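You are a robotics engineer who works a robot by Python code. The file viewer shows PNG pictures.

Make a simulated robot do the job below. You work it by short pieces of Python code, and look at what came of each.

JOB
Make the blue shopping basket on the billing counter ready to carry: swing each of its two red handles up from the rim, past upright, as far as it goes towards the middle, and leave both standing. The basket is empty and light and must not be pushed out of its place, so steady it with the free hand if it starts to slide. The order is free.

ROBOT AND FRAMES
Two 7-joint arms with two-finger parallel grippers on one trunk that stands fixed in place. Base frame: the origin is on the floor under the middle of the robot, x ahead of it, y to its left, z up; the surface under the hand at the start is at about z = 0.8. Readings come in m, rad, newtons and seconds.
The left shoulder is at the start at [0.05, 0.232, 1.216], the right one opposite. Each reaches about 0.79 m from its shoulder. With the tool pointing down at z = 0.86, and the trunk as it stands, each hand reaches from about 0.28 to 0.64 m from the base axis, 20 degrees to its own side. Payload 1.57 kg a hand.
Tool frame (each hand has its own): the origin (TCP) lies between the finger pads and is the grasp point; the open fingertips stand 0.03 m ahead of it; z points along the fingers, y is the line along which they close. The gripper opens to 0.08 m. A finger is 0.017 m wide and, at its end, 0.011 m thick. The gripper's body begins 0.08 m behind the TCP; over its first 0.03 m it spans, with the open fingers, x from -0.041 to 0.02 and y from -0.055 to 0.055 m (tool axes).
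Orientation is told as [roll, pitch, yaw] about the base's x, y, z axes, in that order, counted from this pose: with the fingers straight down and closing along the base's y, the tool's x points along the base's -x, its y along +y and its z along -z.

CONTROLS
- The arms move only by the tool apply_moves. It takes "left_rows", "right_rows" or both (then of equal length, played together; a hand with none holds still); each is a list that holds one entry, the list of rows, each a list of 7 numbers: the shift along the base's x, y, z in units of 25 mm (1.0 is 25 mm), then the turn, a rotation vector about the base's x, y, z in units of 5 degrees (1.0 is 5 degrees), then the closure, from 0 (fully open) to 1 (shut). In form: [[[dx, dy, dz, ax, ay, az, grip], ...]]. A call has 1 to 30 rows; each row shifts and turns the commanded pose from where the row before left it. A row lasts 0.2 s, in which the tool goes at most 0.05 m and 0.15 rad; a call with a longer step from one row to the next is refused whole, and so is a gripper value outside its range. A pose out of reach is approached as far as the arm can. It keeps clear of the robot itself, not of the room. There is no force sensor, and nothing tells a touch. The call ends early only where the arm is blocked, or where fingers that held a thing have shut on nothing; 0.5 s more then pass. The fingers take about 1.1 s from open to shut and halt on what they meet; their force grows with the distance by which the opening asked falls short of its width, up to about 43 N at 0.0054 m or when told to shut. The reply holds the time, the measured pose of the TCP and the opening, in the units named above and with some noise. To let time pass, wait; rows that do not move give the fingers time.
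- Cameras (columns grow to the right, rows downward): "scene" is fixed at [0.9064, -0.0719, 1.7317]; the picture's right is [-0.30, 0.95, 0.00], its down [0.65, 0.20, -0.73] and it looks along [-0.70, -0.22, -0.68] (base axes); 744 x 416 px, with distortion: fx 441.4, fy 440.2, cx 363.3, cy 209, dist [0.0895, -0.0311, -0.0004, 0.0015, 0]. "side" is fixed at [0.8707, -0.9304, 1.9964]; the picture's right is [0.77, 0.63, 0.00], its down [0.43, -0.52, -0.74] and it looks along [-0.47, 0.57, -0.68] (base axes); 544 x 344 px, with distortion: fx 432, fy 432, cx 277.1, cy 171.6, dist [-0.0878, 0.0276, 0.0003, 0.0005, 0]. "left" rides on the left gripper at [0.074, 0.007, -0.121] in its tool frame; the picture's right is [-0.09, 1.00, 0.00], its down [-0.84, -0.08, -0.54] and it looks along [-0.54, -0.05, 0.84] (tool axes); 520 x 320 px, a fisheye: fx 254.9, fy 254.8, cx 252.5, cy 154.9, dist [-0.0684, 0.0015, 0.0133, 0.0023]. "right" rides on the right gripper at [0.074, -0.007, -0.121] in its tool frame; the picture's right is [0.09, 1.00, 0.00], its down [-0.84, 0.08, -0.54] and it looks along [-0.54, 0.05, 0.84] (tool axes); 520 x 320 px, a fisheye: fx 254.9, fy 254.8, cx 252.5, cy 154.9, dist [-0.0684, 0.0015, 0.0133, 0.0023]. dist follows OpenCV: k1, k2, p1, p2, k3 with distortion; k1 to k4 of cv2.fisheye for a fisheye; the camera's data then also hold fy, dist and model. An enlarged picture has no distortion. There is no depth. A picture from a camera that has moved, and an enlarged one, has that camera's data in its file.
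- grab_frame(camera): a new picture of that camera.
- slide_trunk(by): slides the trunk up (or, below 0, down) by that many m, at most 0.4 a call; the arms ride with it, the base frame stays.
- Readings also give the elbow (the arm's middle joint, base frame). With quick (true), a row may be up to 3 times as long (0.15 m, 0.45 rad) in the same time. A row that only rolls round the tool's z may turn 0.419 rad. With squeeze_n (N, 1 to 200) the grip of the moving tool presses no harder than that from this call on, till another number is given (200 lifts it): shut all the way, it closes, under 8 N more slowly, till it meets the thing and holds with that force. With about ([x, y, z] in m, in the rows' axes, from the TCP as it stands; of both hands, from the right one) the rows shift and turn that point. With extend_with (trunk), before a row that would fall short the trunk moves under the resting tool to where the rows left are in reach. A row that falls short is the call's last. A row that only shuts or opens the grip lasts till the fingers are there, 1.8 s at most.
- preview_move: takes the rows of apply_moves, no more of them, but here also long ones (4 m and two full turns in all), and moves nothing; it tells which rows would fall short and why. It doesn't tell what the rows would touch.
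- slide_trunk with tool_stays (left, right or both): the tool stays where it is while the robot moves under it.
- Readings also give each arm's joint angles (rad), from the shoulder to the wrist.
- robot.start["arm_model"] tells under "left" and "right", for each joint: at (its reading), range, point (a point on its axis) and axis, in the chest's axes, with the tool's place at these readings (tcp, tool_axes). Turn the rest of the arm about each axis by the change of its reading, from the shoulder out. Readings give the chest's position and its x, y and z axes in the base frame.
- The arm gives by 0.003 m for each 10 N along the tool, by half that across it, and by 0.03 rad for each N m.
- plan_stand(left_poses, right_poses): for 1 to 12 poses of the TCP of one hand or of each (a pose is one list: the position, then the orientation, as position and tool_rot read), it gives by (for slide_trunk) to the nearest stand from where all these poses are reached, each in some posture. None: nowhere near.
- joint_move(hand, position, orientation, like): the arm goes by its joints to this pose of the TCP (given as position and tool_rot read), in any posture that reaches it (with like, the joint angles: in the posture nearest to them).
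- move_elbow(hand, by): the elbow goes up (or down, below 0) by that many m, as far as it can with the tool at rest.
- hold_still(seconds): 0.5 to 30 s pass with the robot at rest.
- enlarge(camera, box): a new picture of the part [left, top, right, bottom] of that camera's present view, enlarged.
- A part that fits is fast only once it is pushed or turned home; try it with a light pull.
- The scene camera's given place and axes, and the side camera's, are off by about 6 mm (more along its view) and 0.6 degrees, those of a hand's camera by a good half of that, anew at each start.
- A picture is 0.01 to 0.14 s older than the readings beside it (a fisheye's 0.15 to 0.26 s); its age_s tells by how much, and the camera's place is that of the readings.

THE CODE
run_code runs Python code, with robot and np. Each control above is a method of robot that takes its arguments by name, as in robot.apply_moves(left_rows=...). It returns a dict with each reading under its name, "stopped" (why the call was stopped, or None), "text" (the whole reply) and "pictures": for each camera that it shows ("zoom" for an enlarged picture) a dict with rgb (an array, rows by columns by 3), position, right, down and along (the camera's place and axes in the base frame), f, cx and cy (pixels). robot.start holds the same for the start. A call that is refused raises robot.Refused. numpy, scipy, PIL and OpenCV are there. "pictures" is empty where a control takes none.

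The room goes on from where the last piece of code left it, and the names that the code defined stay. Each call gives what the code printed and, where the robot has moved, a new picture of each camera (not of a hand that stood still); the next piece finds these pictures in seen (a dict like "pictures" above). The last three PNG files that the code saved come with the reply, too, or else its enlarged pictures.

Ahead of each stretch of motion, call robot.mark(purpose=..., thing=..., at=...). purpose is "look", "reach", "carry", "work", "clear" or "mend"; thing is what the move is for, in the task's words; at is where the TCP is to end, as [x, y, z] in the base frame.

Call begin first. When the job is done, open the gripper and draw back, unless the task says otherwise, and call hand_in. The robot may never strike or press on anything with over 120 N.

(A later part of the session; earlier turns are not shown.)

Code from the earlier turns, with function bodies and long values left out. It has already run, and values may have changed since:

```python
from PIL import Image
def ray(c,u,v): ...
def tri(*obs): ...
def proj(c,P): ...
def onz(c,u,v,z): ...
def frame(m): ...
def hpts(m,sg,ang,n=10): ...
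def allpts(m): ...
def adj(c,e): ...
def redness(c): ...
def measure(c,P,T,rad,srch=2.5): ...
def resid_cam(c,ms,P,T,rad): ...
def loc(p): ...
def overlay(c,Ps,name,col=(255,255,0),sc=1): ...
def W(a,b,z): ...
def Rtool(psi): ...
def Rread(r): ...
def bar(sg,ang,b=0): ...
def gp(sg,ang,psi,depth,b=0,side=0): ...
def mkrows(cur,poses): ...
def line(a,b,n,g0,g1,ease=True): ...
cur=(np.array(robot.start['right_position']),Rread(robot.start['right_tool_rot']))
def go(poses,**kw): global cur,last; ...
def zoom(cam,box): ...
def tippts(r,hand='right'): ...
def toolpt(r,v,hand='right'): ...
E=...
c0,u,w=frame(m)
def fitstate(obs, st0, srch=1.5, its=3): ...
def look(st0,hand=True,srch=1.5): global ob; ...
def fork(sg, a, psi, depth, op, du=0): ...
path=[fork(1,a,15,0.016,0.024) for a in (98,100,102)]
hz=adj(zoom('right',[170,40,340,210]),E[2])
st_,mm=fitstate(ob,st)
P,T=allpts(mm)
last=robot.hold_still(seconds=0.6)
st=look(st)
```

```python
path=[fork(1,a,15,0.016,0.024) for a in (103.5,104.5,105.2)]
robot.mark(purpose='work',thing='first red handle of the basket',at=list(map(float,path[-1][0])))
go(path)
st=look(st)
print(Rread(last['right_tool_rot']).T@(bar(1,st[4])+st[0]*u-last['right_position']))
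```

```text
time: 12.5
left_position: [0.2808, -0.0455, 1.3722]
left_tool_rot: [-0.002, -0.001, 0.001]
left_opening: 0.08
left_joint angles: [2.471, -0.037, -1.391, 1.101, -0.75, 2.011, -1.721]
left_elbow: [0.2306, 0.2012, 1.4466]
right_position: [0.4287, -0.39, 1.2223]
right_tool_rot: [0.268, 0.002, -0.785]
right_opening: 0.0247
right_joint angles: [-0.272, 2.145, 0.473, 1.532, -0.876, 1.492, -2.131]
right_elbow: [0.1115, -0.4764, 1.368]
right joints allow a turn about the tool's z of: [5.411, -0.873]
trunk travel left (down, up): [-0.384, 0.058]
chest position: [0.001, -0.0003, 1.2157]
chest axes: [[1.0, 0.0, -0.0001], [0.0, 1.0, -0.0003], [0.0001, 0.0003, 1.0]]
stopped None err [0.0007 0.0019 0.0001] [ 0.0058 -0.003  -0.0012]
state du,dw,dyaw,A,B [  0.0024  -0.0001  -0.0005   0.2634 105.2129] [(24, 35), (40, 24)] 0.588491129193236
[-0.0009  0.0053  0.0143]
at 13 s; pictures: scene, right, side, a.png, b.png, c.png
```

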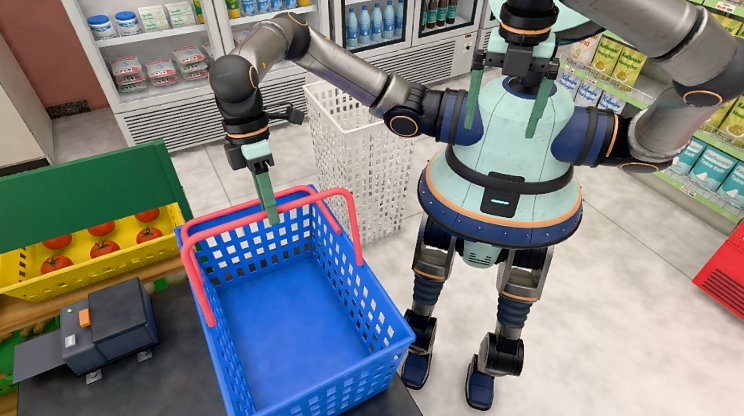

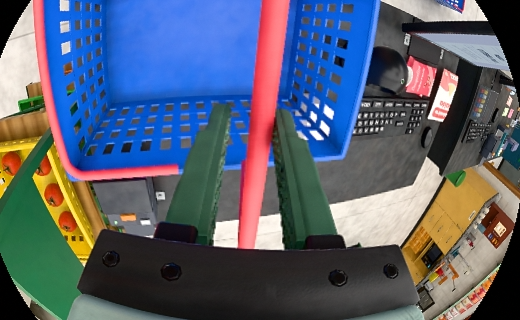

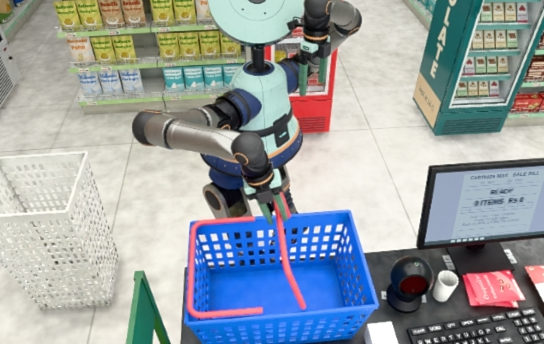

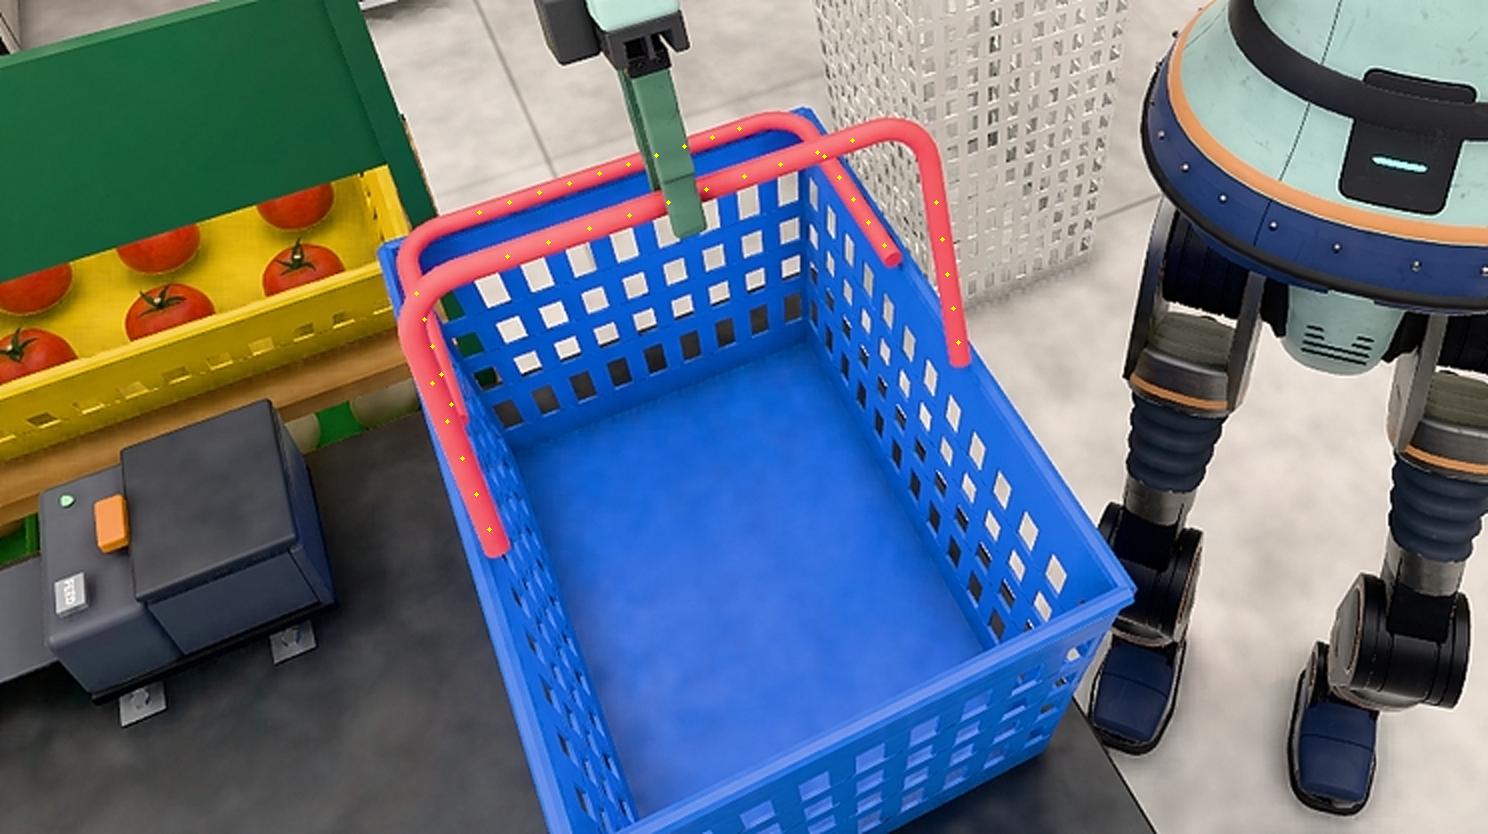

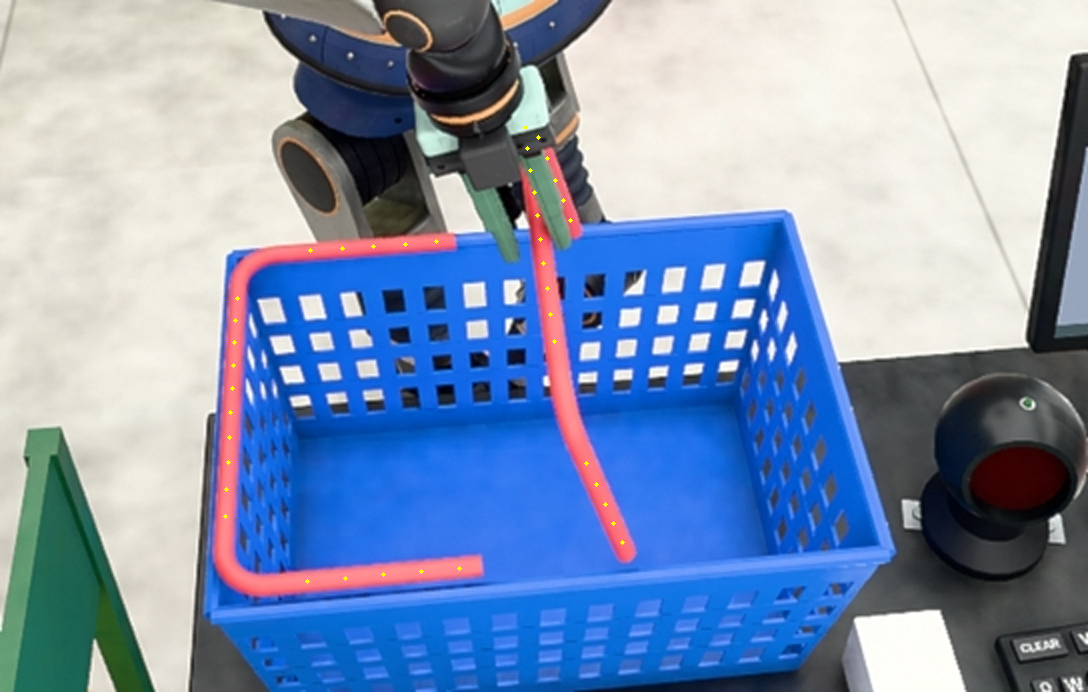

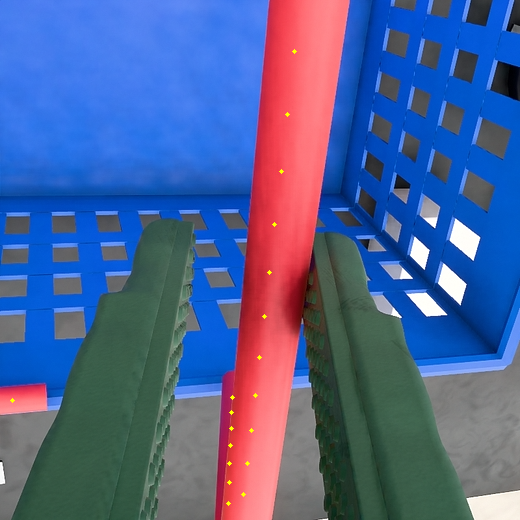

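```python
from scipy.interpolate import PchipInterpolator,CubicSpline
def clear2d(p,R,op,pt):
    q=R.T@(pt-p);y,z=abs(q[1]),q[2]
    def box(y0,y1,z0,z1): return np.hypot(max(y0-y,0,y-y1),max(z0-z,0,z-z1))
    return min(box(op/2,op/2+0.011,0.01,0.03),box(op/2,op/2+0.016,-0.08,0.01),box(0,0.058,-0.13,-0.07),box(0,0.05,-0.26,-0.13))-0.007
barB=bar(1,st[4])+st[0]*u;du=st[0]
pre=gp(-1,0,-31,-0.025);pre=(pre[0]+(du-0.001)*u,pre[1])
p0=cur[0];zt=cur[1][:,2]
ts=[0,1,3,5,8,11,13]
wp=np.array([p0,p0-0.006*zt+0.003*u,p0-0.040*zt+0.002*u,W(-0.06,0,1.268),W(-0.14,0,1.2),pre[0]-0.03*pre[1][:,2],pre[0]])
sp=CubicSpline(ts,wp);ps=PchipInterpolator(ts,[15,15,12,3,-14,-28,-31]);gs=PchipInterpolator([0,2,13],[0.7,0.5,0.5])
path=[(sp(t),Rtool(float(ps(t))),float(gs(t))) for t in range(1,14)]
for p,R,g in path: print(loc(p),round(g,2),round(clear2d(p,R,0.08*(1-g),barB),4),round(clear2d(p,R,0.0247,barB),4))
print(robot.preview_move(right_rows=[mkrows(cur,path)])['text'])
```

```text
[-0.0028 -0.      1.228 ] 0.57 0.0058 0.001
[-0.0038  0.      1.244 ] 0.5 0.0121 0.005
[-0.0126  0.      1.2608] 0.5 0.0195 0.0171
[-0.0328 -0.      1.27  ] 0.5 0.028 0.0287
[-0.06   0.     1.268] 0.5 0.0381 0.0439
[-0.0888 -0.      1.2536] 0.5 0.0598 0.0674
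[-0.1162  0.      1.2297] 0.5 0.0813 0.089
[-0.14 -0.    1.2 ] 0.5 0.0785 0.0785
[-0.1584 -0.      1.1683] 0.5 0.0767 0.0767
[-0.1722 -0.      1.1379] 0.5 0.0683 0.0683
[-0.1825 -0.      1.112 ] 0.5 0.0639 0.0639
[-0.1907 -0.      1.0937] 0.5 0.0557 0.0557
[-0.1979 -0.      1.0863] 0.5 0.0546 0.0546
every row is in reach
at 13 s; pictures: scene, side
```

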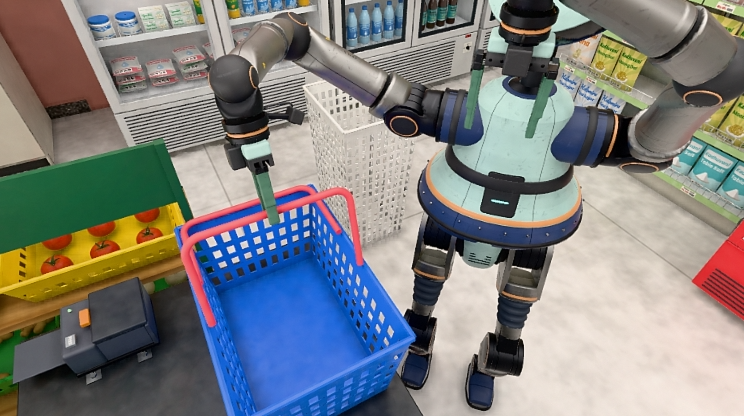

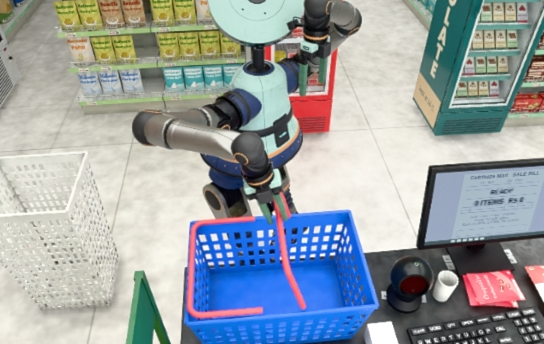

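```python
robot.mark(purpose='reach',thing='second red handle of the basket',at=list(map(float,path[-1][0])))
go(path)
st=look(st)
print(Rread(last['right_tool_rot']).T@(bar(-1,st[3])+st[0]*u-last['right_position']))
```

```text
time: 15.6
left_position: [0.2808, -0.0458, 1.3722]
left_tool_rot: [-0.002, -0.001, 0.001]
left_opening: 0.08
left_joint angles: [2.47, -0.037, -1.391, 1.103, -0.75, 2.011, -1.719]
left_elbow: [0.2287, 0.2014, 1.4521]
right_position: [0.2918, -0.5281, 1.0854]
right_tool_rot: [-0.543, 0.001, -0.786]
right_opening: 0.0398
right_joint angles: [-0.211, 2.161, -0.086, 1.81, -1.349, 1.614, -2.133]
right_elbow: [0.1029, -0.4766, 1.3689]
right joints allow a turn about the tool's z of: [5.236, -0.873]
trunk travel left (down, up): [-0.384, 0.058]
chest position: [0.001, -0.0006, 1.2159]
chest axes: [[1.0, 0.0, -0.0001], [0.0, 1.0, 0.0], [0.0001, 0.0, 1.0]]
stopped None err [ 0.0005  0.001  -0.0009] [-0.0007  0.0021 -0.0022]
state du,dw,dyaw,A,B [  0.0017  -0.       0.0003   0.2059 105.1747] [(25, 37), (28, 21)] 0.627889034173839
[-0.0004 -0.0013  0.0541]
at 16 s; pictures: scene, right, side, a.png, b.png, c.png
```

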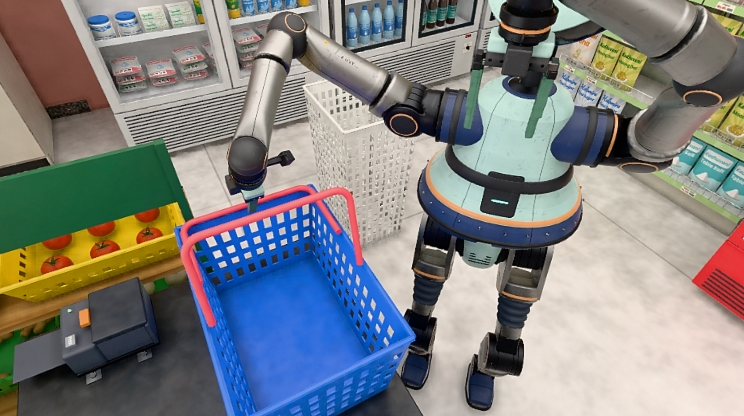

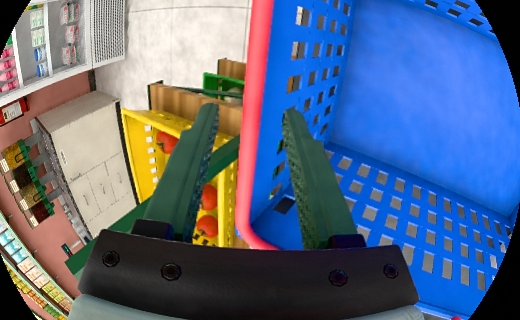

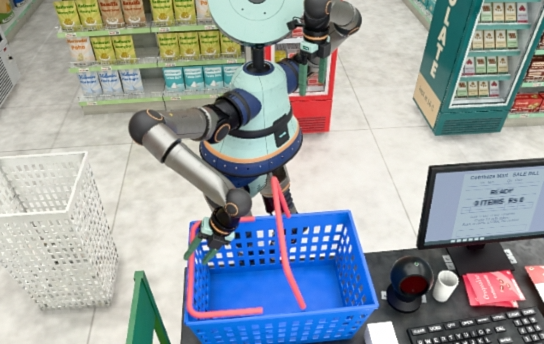

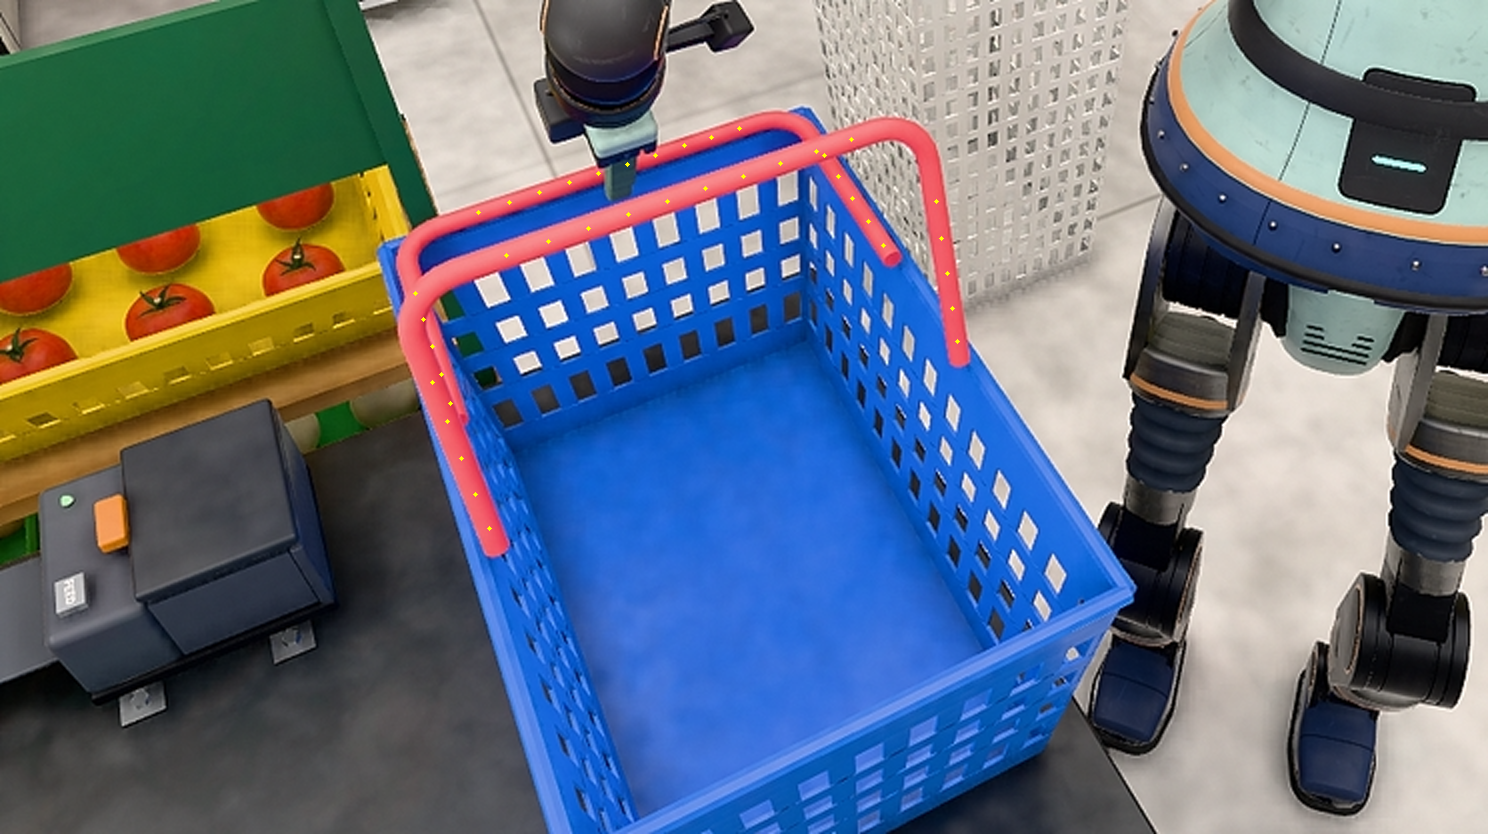

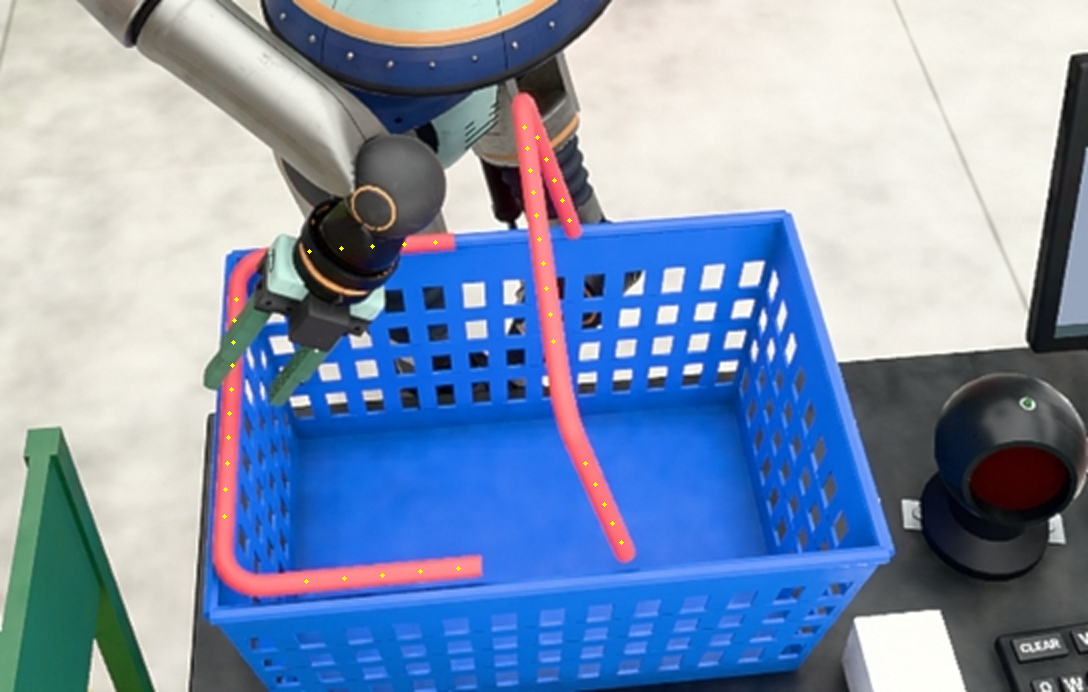

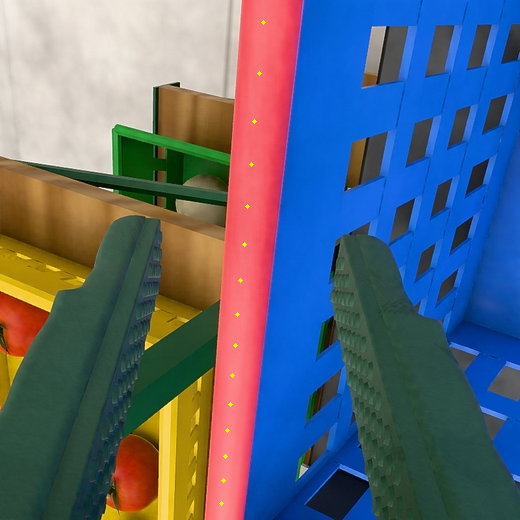

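```python
tgt=(cur[0]+0.035*cur[1][:,2],cur[1])
robot.mark(purpose='reach',thing='second red handle of the basket',at=list(map(float,tgt[0])))
go(line(cur,tgt,4,0.5,0.6)+[(*tgt,1.0)],squeeze_n=8)
st=look(st)
print(Rread(last['right_tool_rot']).T@(bar(-1,st[3])+st[0]*u-last['right_position']))
off=cur[0]-gp(-1,0,-31,0.011)[0];print(off)
barB=bar(1,st[4])+st[0]*u
plan=[(3,-31,.011,0),(9,-30.5,.011,0),(16,-29,.011,0),(24,-26,.011,0),(32,-22,.011,0),(40,-17,.011,0),(48,-11,.011,0),(55,-5,.011,0),(61,1,.012,0),(66,7,.013,.022),(71,13,.013,.034),(75,18,.013,.046),(79,22,.013,.058),(83,24,.013,.07),(87,25,.013,.08),(91,25,.013,.08),(95,25,.013,.08),(98,25,.013,.08),(100,25,.013,.08),(101,25,.013,.08)]
path=[fork(-1,*a,du=0.001) for a in plan]
ops=[max(a[3],0.014) for a in plan]
for i,(p,R,g) in enumerate(path): print(plan[i],loc(p),[round(clear2d(p,R,ops[min(max(i+k,0),len(ops)-1)],barB),4) for k in(-2,-1,0,1)])
print(robot.preview_move(right_rows=[mkrows(cur,path)])['text'])
```

```text
time: 18.1
left_position: [0.2807, -0.0459, 1.3722]
left_tool_rot: [-0.002, -0.001, 0.001]
left_opening: 0.08
left_joint angles: [2.47, -0.037, -1.391, 1.103, -0.75, 2.011, -1.719]
left_elbow: [0.2287, 0.2014, 1.4521]
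right_position: [0.278, -0.5409, 1.0557]
right_tool_rot: [-0.544, -0.002, -0.783]
right_opening: 0.0134
right_joint angles: [-0.192, 2.107, -0.171, 1.836, -1.419, 1.557, -2.121]
right_elbow: [0.0946, -0.4884, 1.3564]
right joints allow a turn about the tool's z of: [5.236, -0.873]
trunk travel left (down, up): [-0.384, 0.058]
chest position: [0.0009, -0.0006, 1.2159]
chest axes: [[1.0, 0.0, 0.0], [0.0, 1.0, 0.0], [0.0, 0.0, 1.0]]
stopped None err [-0.0005  0.001  -0.0006] [-0.0035  0.0007  0.0008]
state du,dw,dyaw,A,B [  0.0008  -0.       0.0008   0.4732 105.1468] [(22, 37), (25, 21)] 0.578117069483585
[-0.001  -0.0017  0.0187]
[0.0013 0.0013 0.0009]
(3, -31, 0.011, 0) [-0.2166  0.      1.0647] [np.float64(0.0582), np.float64(0.0582), np.float64(0.0582), np.float64(0.0582)]
(9, -30.5, 0.011, 0) [-0.2148  0.      1.0832] [np.float64(0.0682), np.float64(0.0682), np.float64(0.0682), np.float64(0.0682)]
(16, -29, 0.011, 0) [-0.2106 -0.      1.1045] [np.float64(0.0805), np.float64(0.0805), np.float64(0.0805), np.float64(0.0805)]
(24, -26, 0.011, 0) [-0.203  -0.      1.1282] [np.float64(0.0925), np.float64(0.0925), np.float64(0.0925), np.float64(0.0925)]
(32, -22, 0.011, 0) [-0.1926  0.      1.1505] [np.float64(0.0961), np.float64(0.0961), np.float64(0.0961), np.float64(0.0961)]
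(40, -17, 0.011, 0) [-0.1797 -0.      1.1711] [np.float64(0.1004), np.float64(0.1004), np.float64(0.1004), np.float64(0.1004)]
(48, -11, 0.011, 0) [-0.1644  0.      1.1893] [np.float64(0.099), np.float64(0.099), np.float64(0.099), np.float64(0.099)]
(55, -5, 0.011, 0) [-0.1495 -0.      1.2031] [np.float64(0.1006), np.float64(0.1006), np.float64(0.1006), np.float64(0.1006)]
(61, 1, 0.012, 0) [-0.1357 -0.      1.212 ] [np.float64(0.1044), np.float64(0.1044), np.float64(0.1044), np.float64(0.1044)]
(66, 7, 0.013, 0.022) [-0.1197 -0.      1.2182] [np.float64(0.0938), np.float64(0.0938), np.float64(0.0899), np.float64(0.0839)]
(71, 13, 0.013, 0.034) [-0.1013 -0.      1.2253] [np.float64(0.0755), np.float64(0.0718), np.float64(0.0658), np.float64(0.0599)]
(75, 18, 0.013, 0.046) [-0.0855 -0.      1.2312] [np.float64(0.0534), np.float64(0.0477), np.float64(0.0421), np.float64(0.0366)]
(79, 22, 0.013, 0.058) [-0.0694 -0.      1.2369] [np.float64(0.0315), np.float64(0.0269), np.float64(0.0227), np.float64(0.0193)]
(83, 24, 0.013, 0.07) [-0.0525 -0.      1.2418] [np.float64(0.0162), np.float64(0.0155), np.float64(0.0155), np.float64(0.0155)]
(87, 25, 0.013, 0.08) [-0.0361 -0.      1.2453] [np.float64(0.0135), np.float64(0.0161), np.float64(0.0191), np.float64(0.0191)]
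(91, 25, 0.013, 0.08) [-0.0238 -0.      1.2455] [np.float64(0.0208), np.float64(0.0252), np.float64(0.0252), np.float64(0.0252)]
(95, 25, 0.013, 0.08) [-0.0115 -0.      1.2448] [np.float64(0.0336), np.float64(0.0336), np.float64(0.0336), np.float64(0.0336)]
(98, 25, 0.013, 0.08) [-0.0022 -0.      1.2438] [np.float64(0.0256), np.float64(0.0256), np.float64(0.0256), np.float64(0.0256)]
(100, 25, 0.013, 0.08) [0.0039 0.     1.2428] [np.float64(0.0203), np.float64(0.0203), np.float64(0.0203), np.float64(0.0203)]
(101, 25, 0.013, 0.08) [ 0.0069 -0.      1.2423] [np.float64(0.0178), np.float64(0.0178), np.float64(0.0178), np.float64(0.0178)]
every row is in reach
at 18 s; pictures: scene, right, side, a.png, b.png, c.png
```

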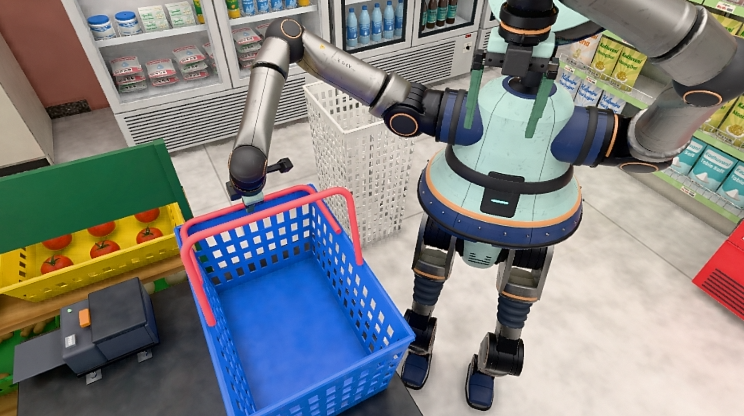

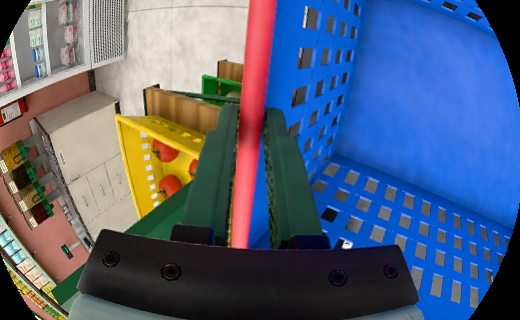

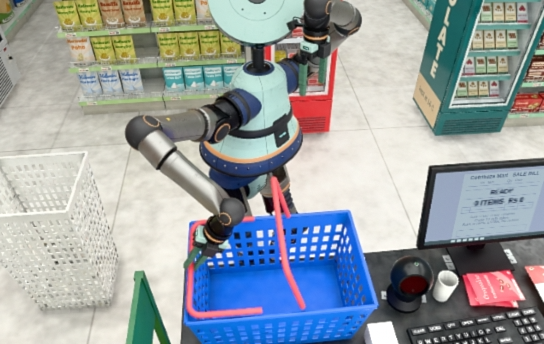

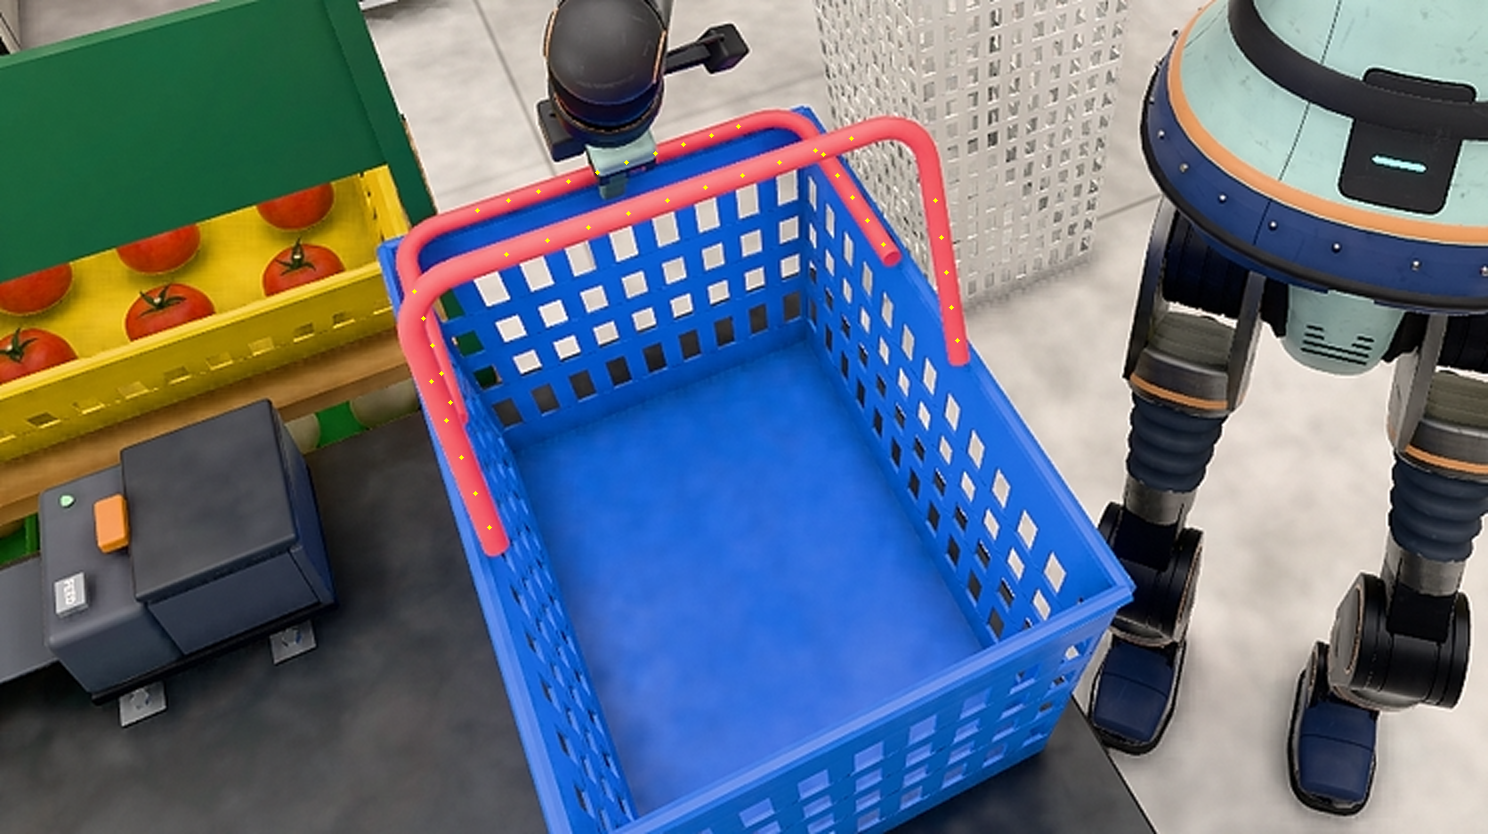

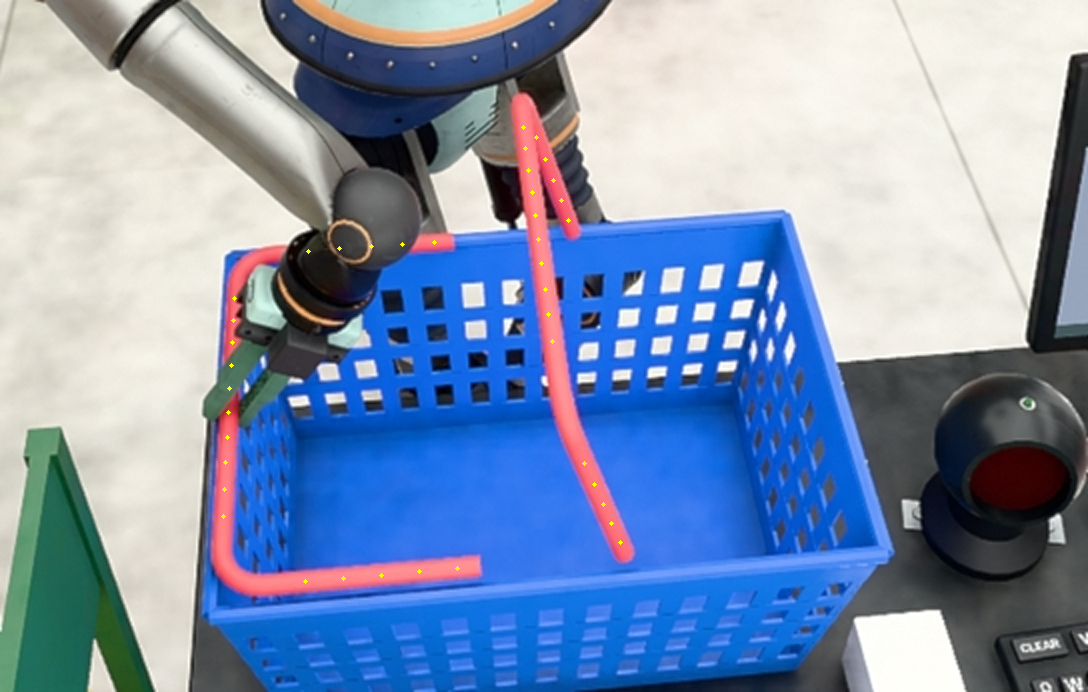

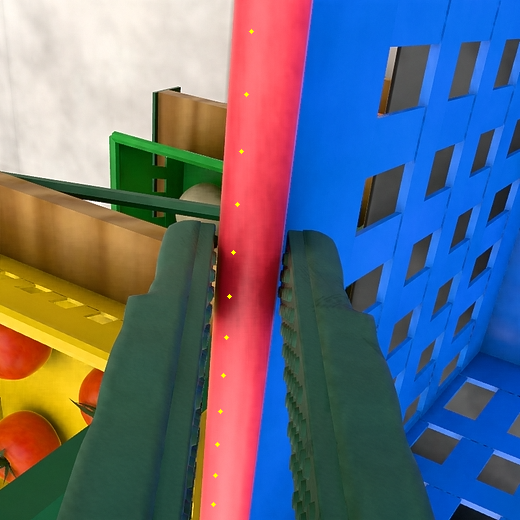

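```python
robot.mark(purpose='work',thing='second red handle of the basket',at=list(map(float,path[-1][0])))
go(path)
st=look([0,0,0,101,105.2],srch=0.6)
print(Rread(last['right_tool_rot']).T@(bar(-1,st[3])+st[0]*u-last['right_position']))
```

```text
time: 22.6
left_position: [0.2806, -0.0459, 1.3722]
left_tool_rot: [-0.002, -0.001, 0.001]
left_opening: 0.08
left_joint angles: [2.471, -0.038, -1.391, 1.101, -0.75, 2.011, -1.721]
left_elbow: [0.2321, 0.2012, 1.4494]
right_position: [0.4359, -0.3839, 1.2424]
right_tool_rot: [0.439, 0.002, -0.783]
right_opening: 0.08
right_joint angles: [-0.15, 2.157, 0.337, 1.538, -0.73, 1.365, -2.21]
right_elbow: [0.0948, -0.4773, 1.3788]
right joints allow a turn about the tool's z of: [5.585, -0.873]
trunk travel left (down, up): [-0.384, 0.058]
chest position: [0.0009, -0.0006, 1.2155]
chest axes: [[1.0, 0.0, 0.0], [0.0, 1.0, 0.0], [0.0, 0.0, 1.0]]
stopped None err [0.     0.0001 0.0001] [ 0.0033 -0.0005  0.0008]
state du,dw,dyaw,A,B [  0.0009   0.0006  -0.0006 101.5177 105.2333] [(10, 19), (13, 12)] 1.2675050833776338
[-0.0001 -0.032   0.0179]
at 23 s; pictures: scene, right, side, a.png, b.png, c.png
```

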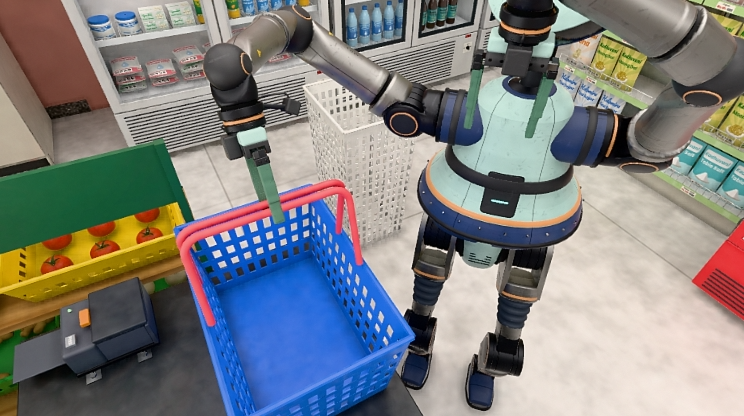

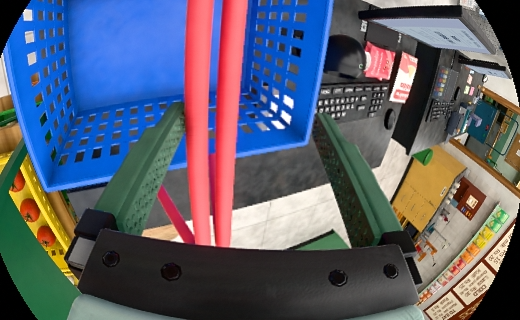

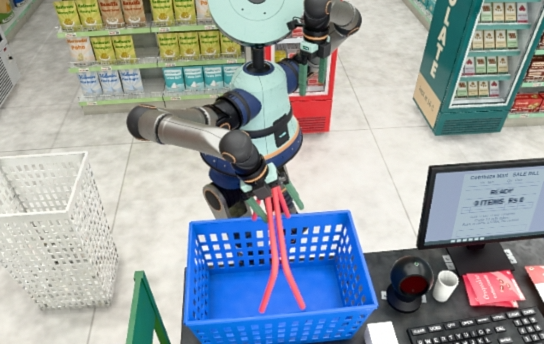

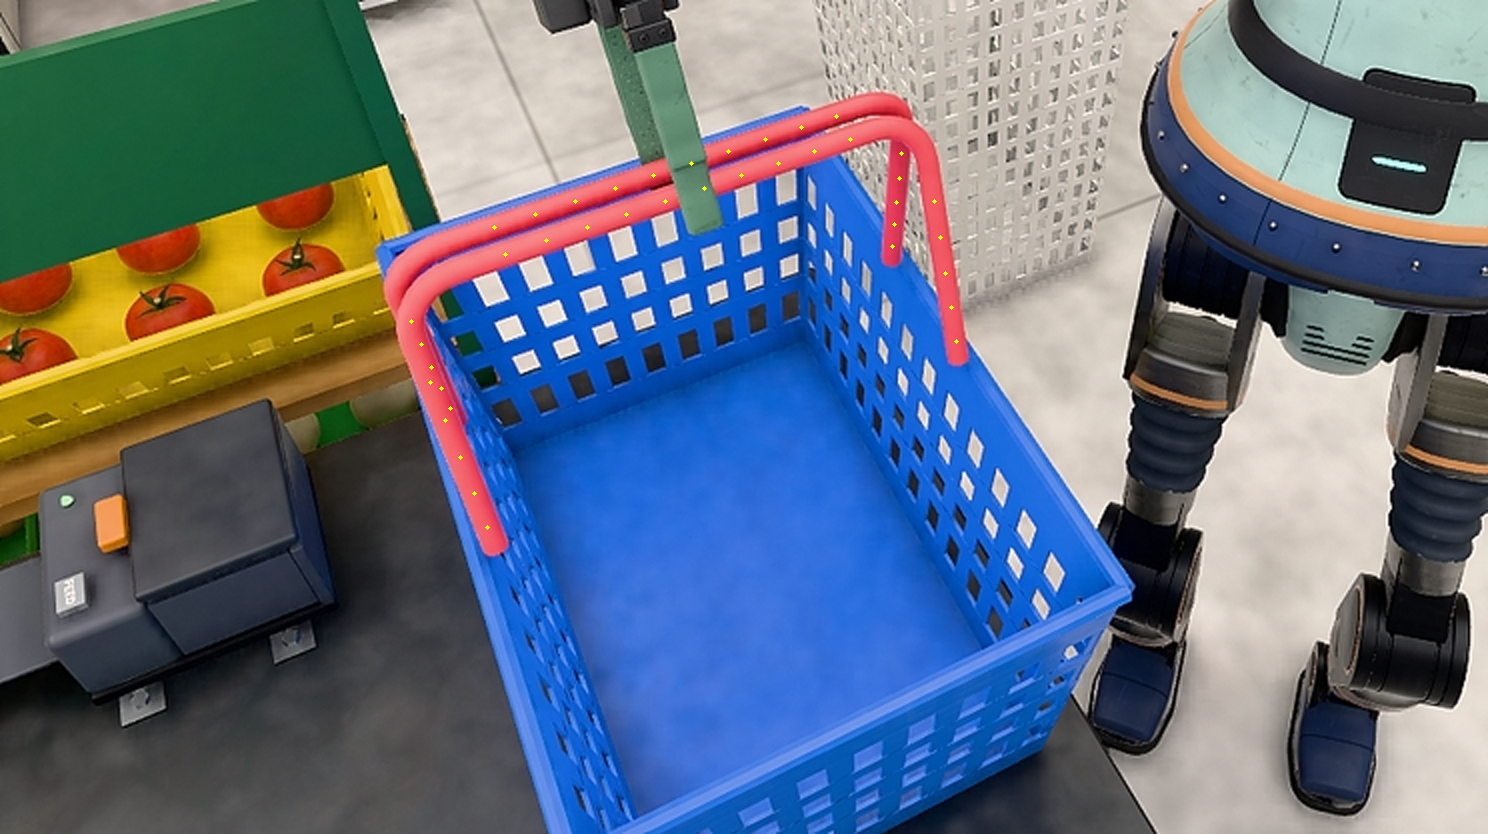

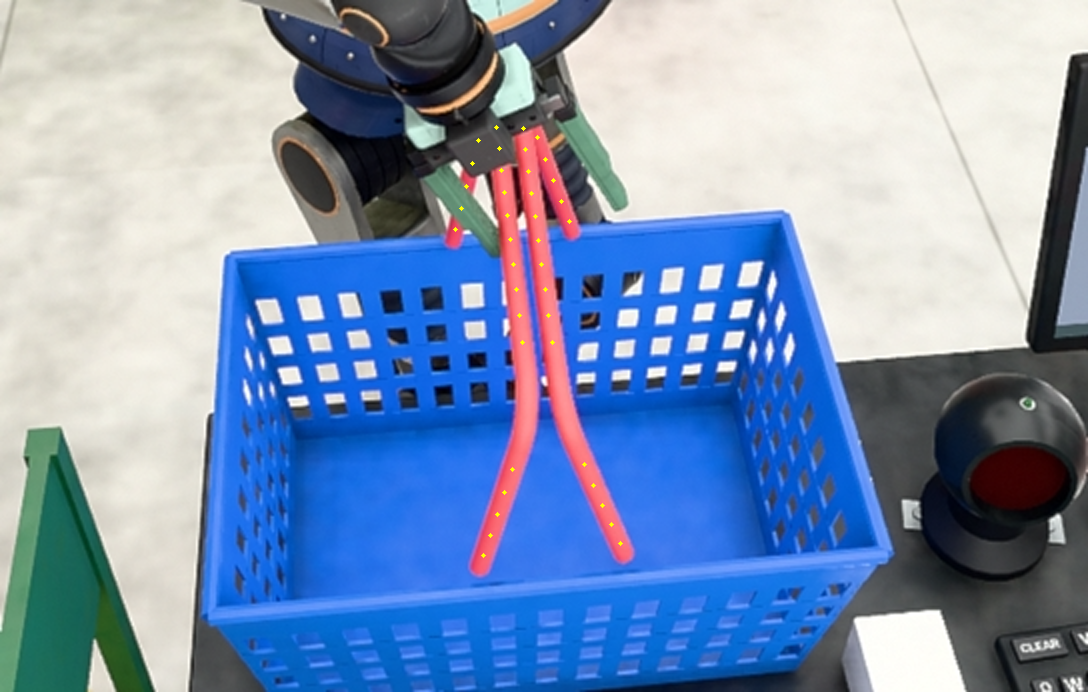

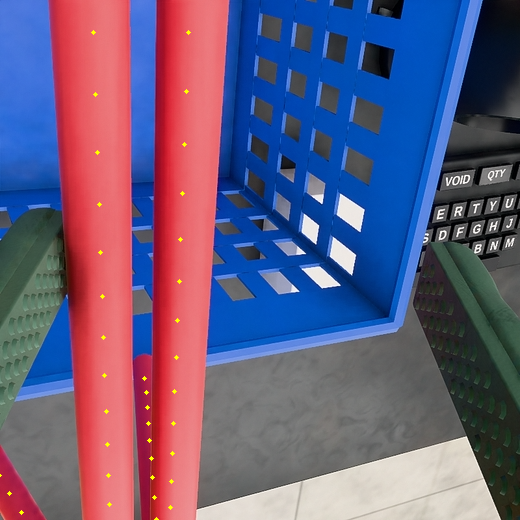

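```python
path=[fork(-1,a,25,0.013,0.08,du=0.001) for a in (102,102.8,103.2)]
robot.mark(purpose='work',thing='second red handle of the basket',at=list(map(float,path[-1][0])))
go(path)
st=look([0.001,0,0,104,105],srch=0.6)
print(Rread(last['right_tool_rot']).T@(bar(-1,st[3])+st[0]*u-last['right_position']))
```

```text
time: 23.4
left_position: [0.2807, -0.0459, 1.3722]
left_tool_rot: [-0.002, -0.001, 0.001]
left_opening: 0.08
left_joint angles: [2.471, -0.037, -1.391, 1.101, -0.75, 2.011, -1.721]
left_elbow: [0.2321, 0.2012, 1.4494]
right_position: [0.4416, -0.3789, 1.2414]
right_tool_rot: [0.439, 0.002, -0.783]
right_opening: 0.08
right_joint angles: [-0.173, 2.171, 0.347, 1.532, -0.723, 1.351, -2.206]
right_elbow: [0.0967, -0.4681, 1.3831]
right joints allow a turn about the tool's z of: [5.585, -0.873]
trunk travel left (down, up): [-0.384, 0.058]
chest position: [0.0009, -0.0007, 1.2155]
chest axes: [[1.0, 0.0, 0.0], [0.0, 1.0, 0.0001], [0.0, -0.0001, 1.0]]
stopped None err [0.001  0.0004 0.0006] [ 0.0033 -0.0005  0.0008]
state du,dw,dyaw,A,B [  0.0008   0.0006   0.0001 103.6465 105.1046] [(11, 18), (13, 11)] 0.9183674515462776
[ 0.0004 -0.0333  0.0178]
at 23 s; pictures: scene, right, side, a.png, b.png, c.png
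```

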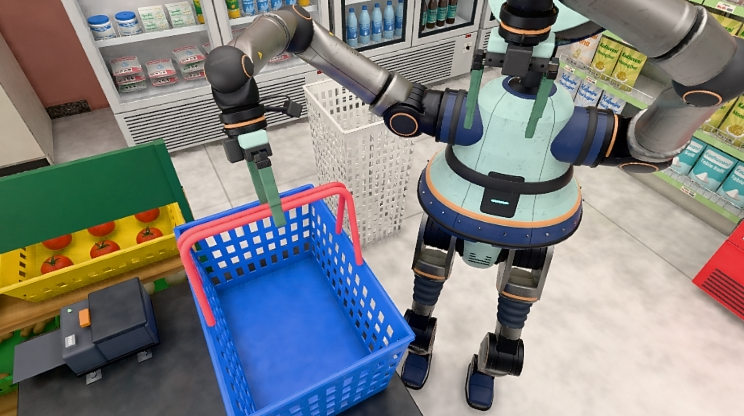

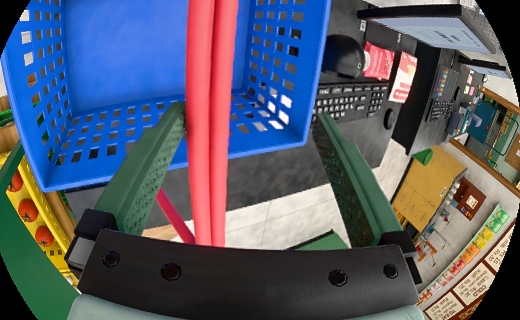

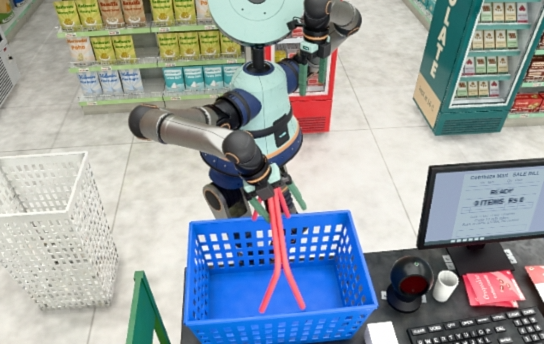

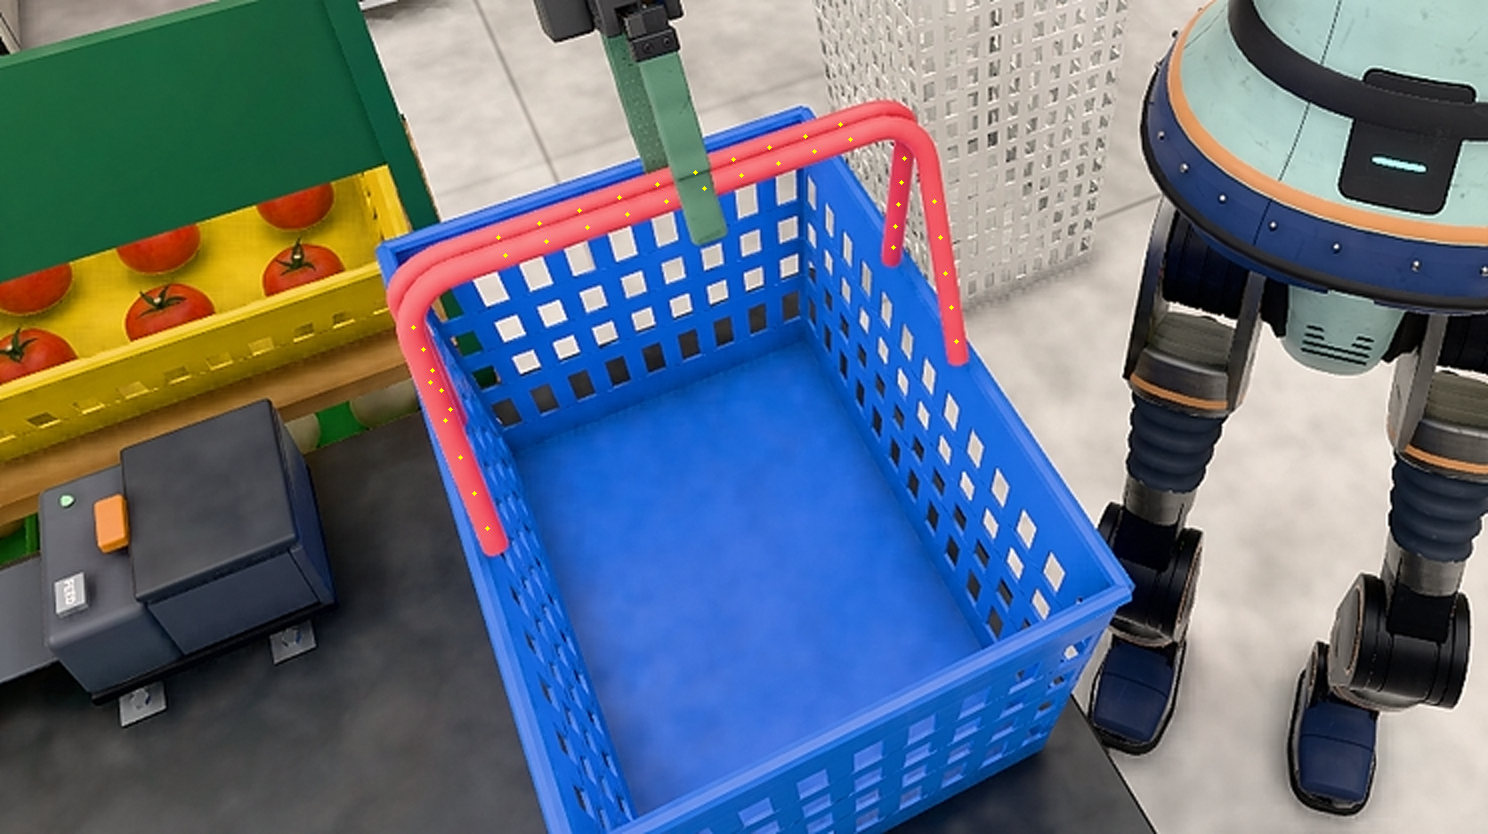

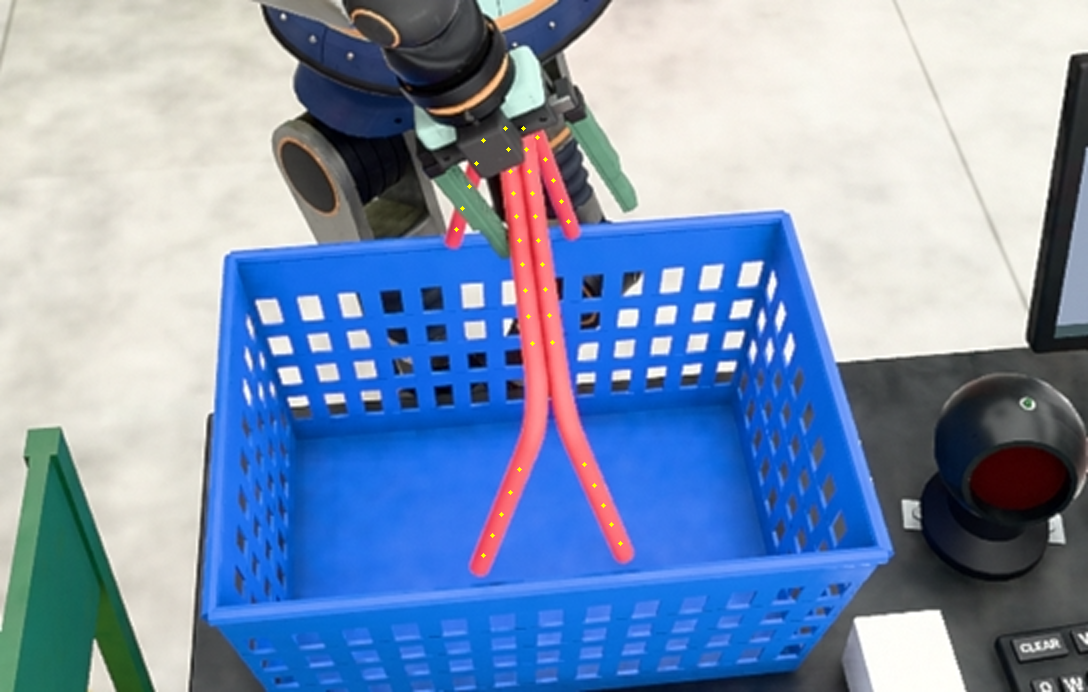

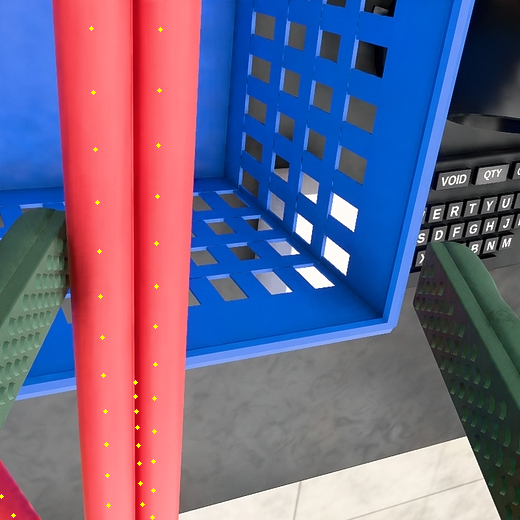

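```python
last=robot.hold_still(seconds=0.5);print(last['time'],last['right_position'])
st=look(st,srch=0.6)
print(Rread(last['right_tool_rot']).T@(bar(-1,st[3])+st[0]*u-last['right_position']))
Image.fromarray(zoom('side',[245,240,320,320])['rgb']).resize((1088,692)).save('a.png')
```

```text
23.9 [0.4415, -0.3787, 1.2415]
state du,dw,dyaw,A,B [  0.0008   0.0006  -0.0001 103.7672 104.9669] [(11, 18), (13, 11)] 0.9220154783126162
[ 0.0002 -0.0331  0.0181]
at 24 s; pictures: scene, side, b.png, c.png, a.png
```

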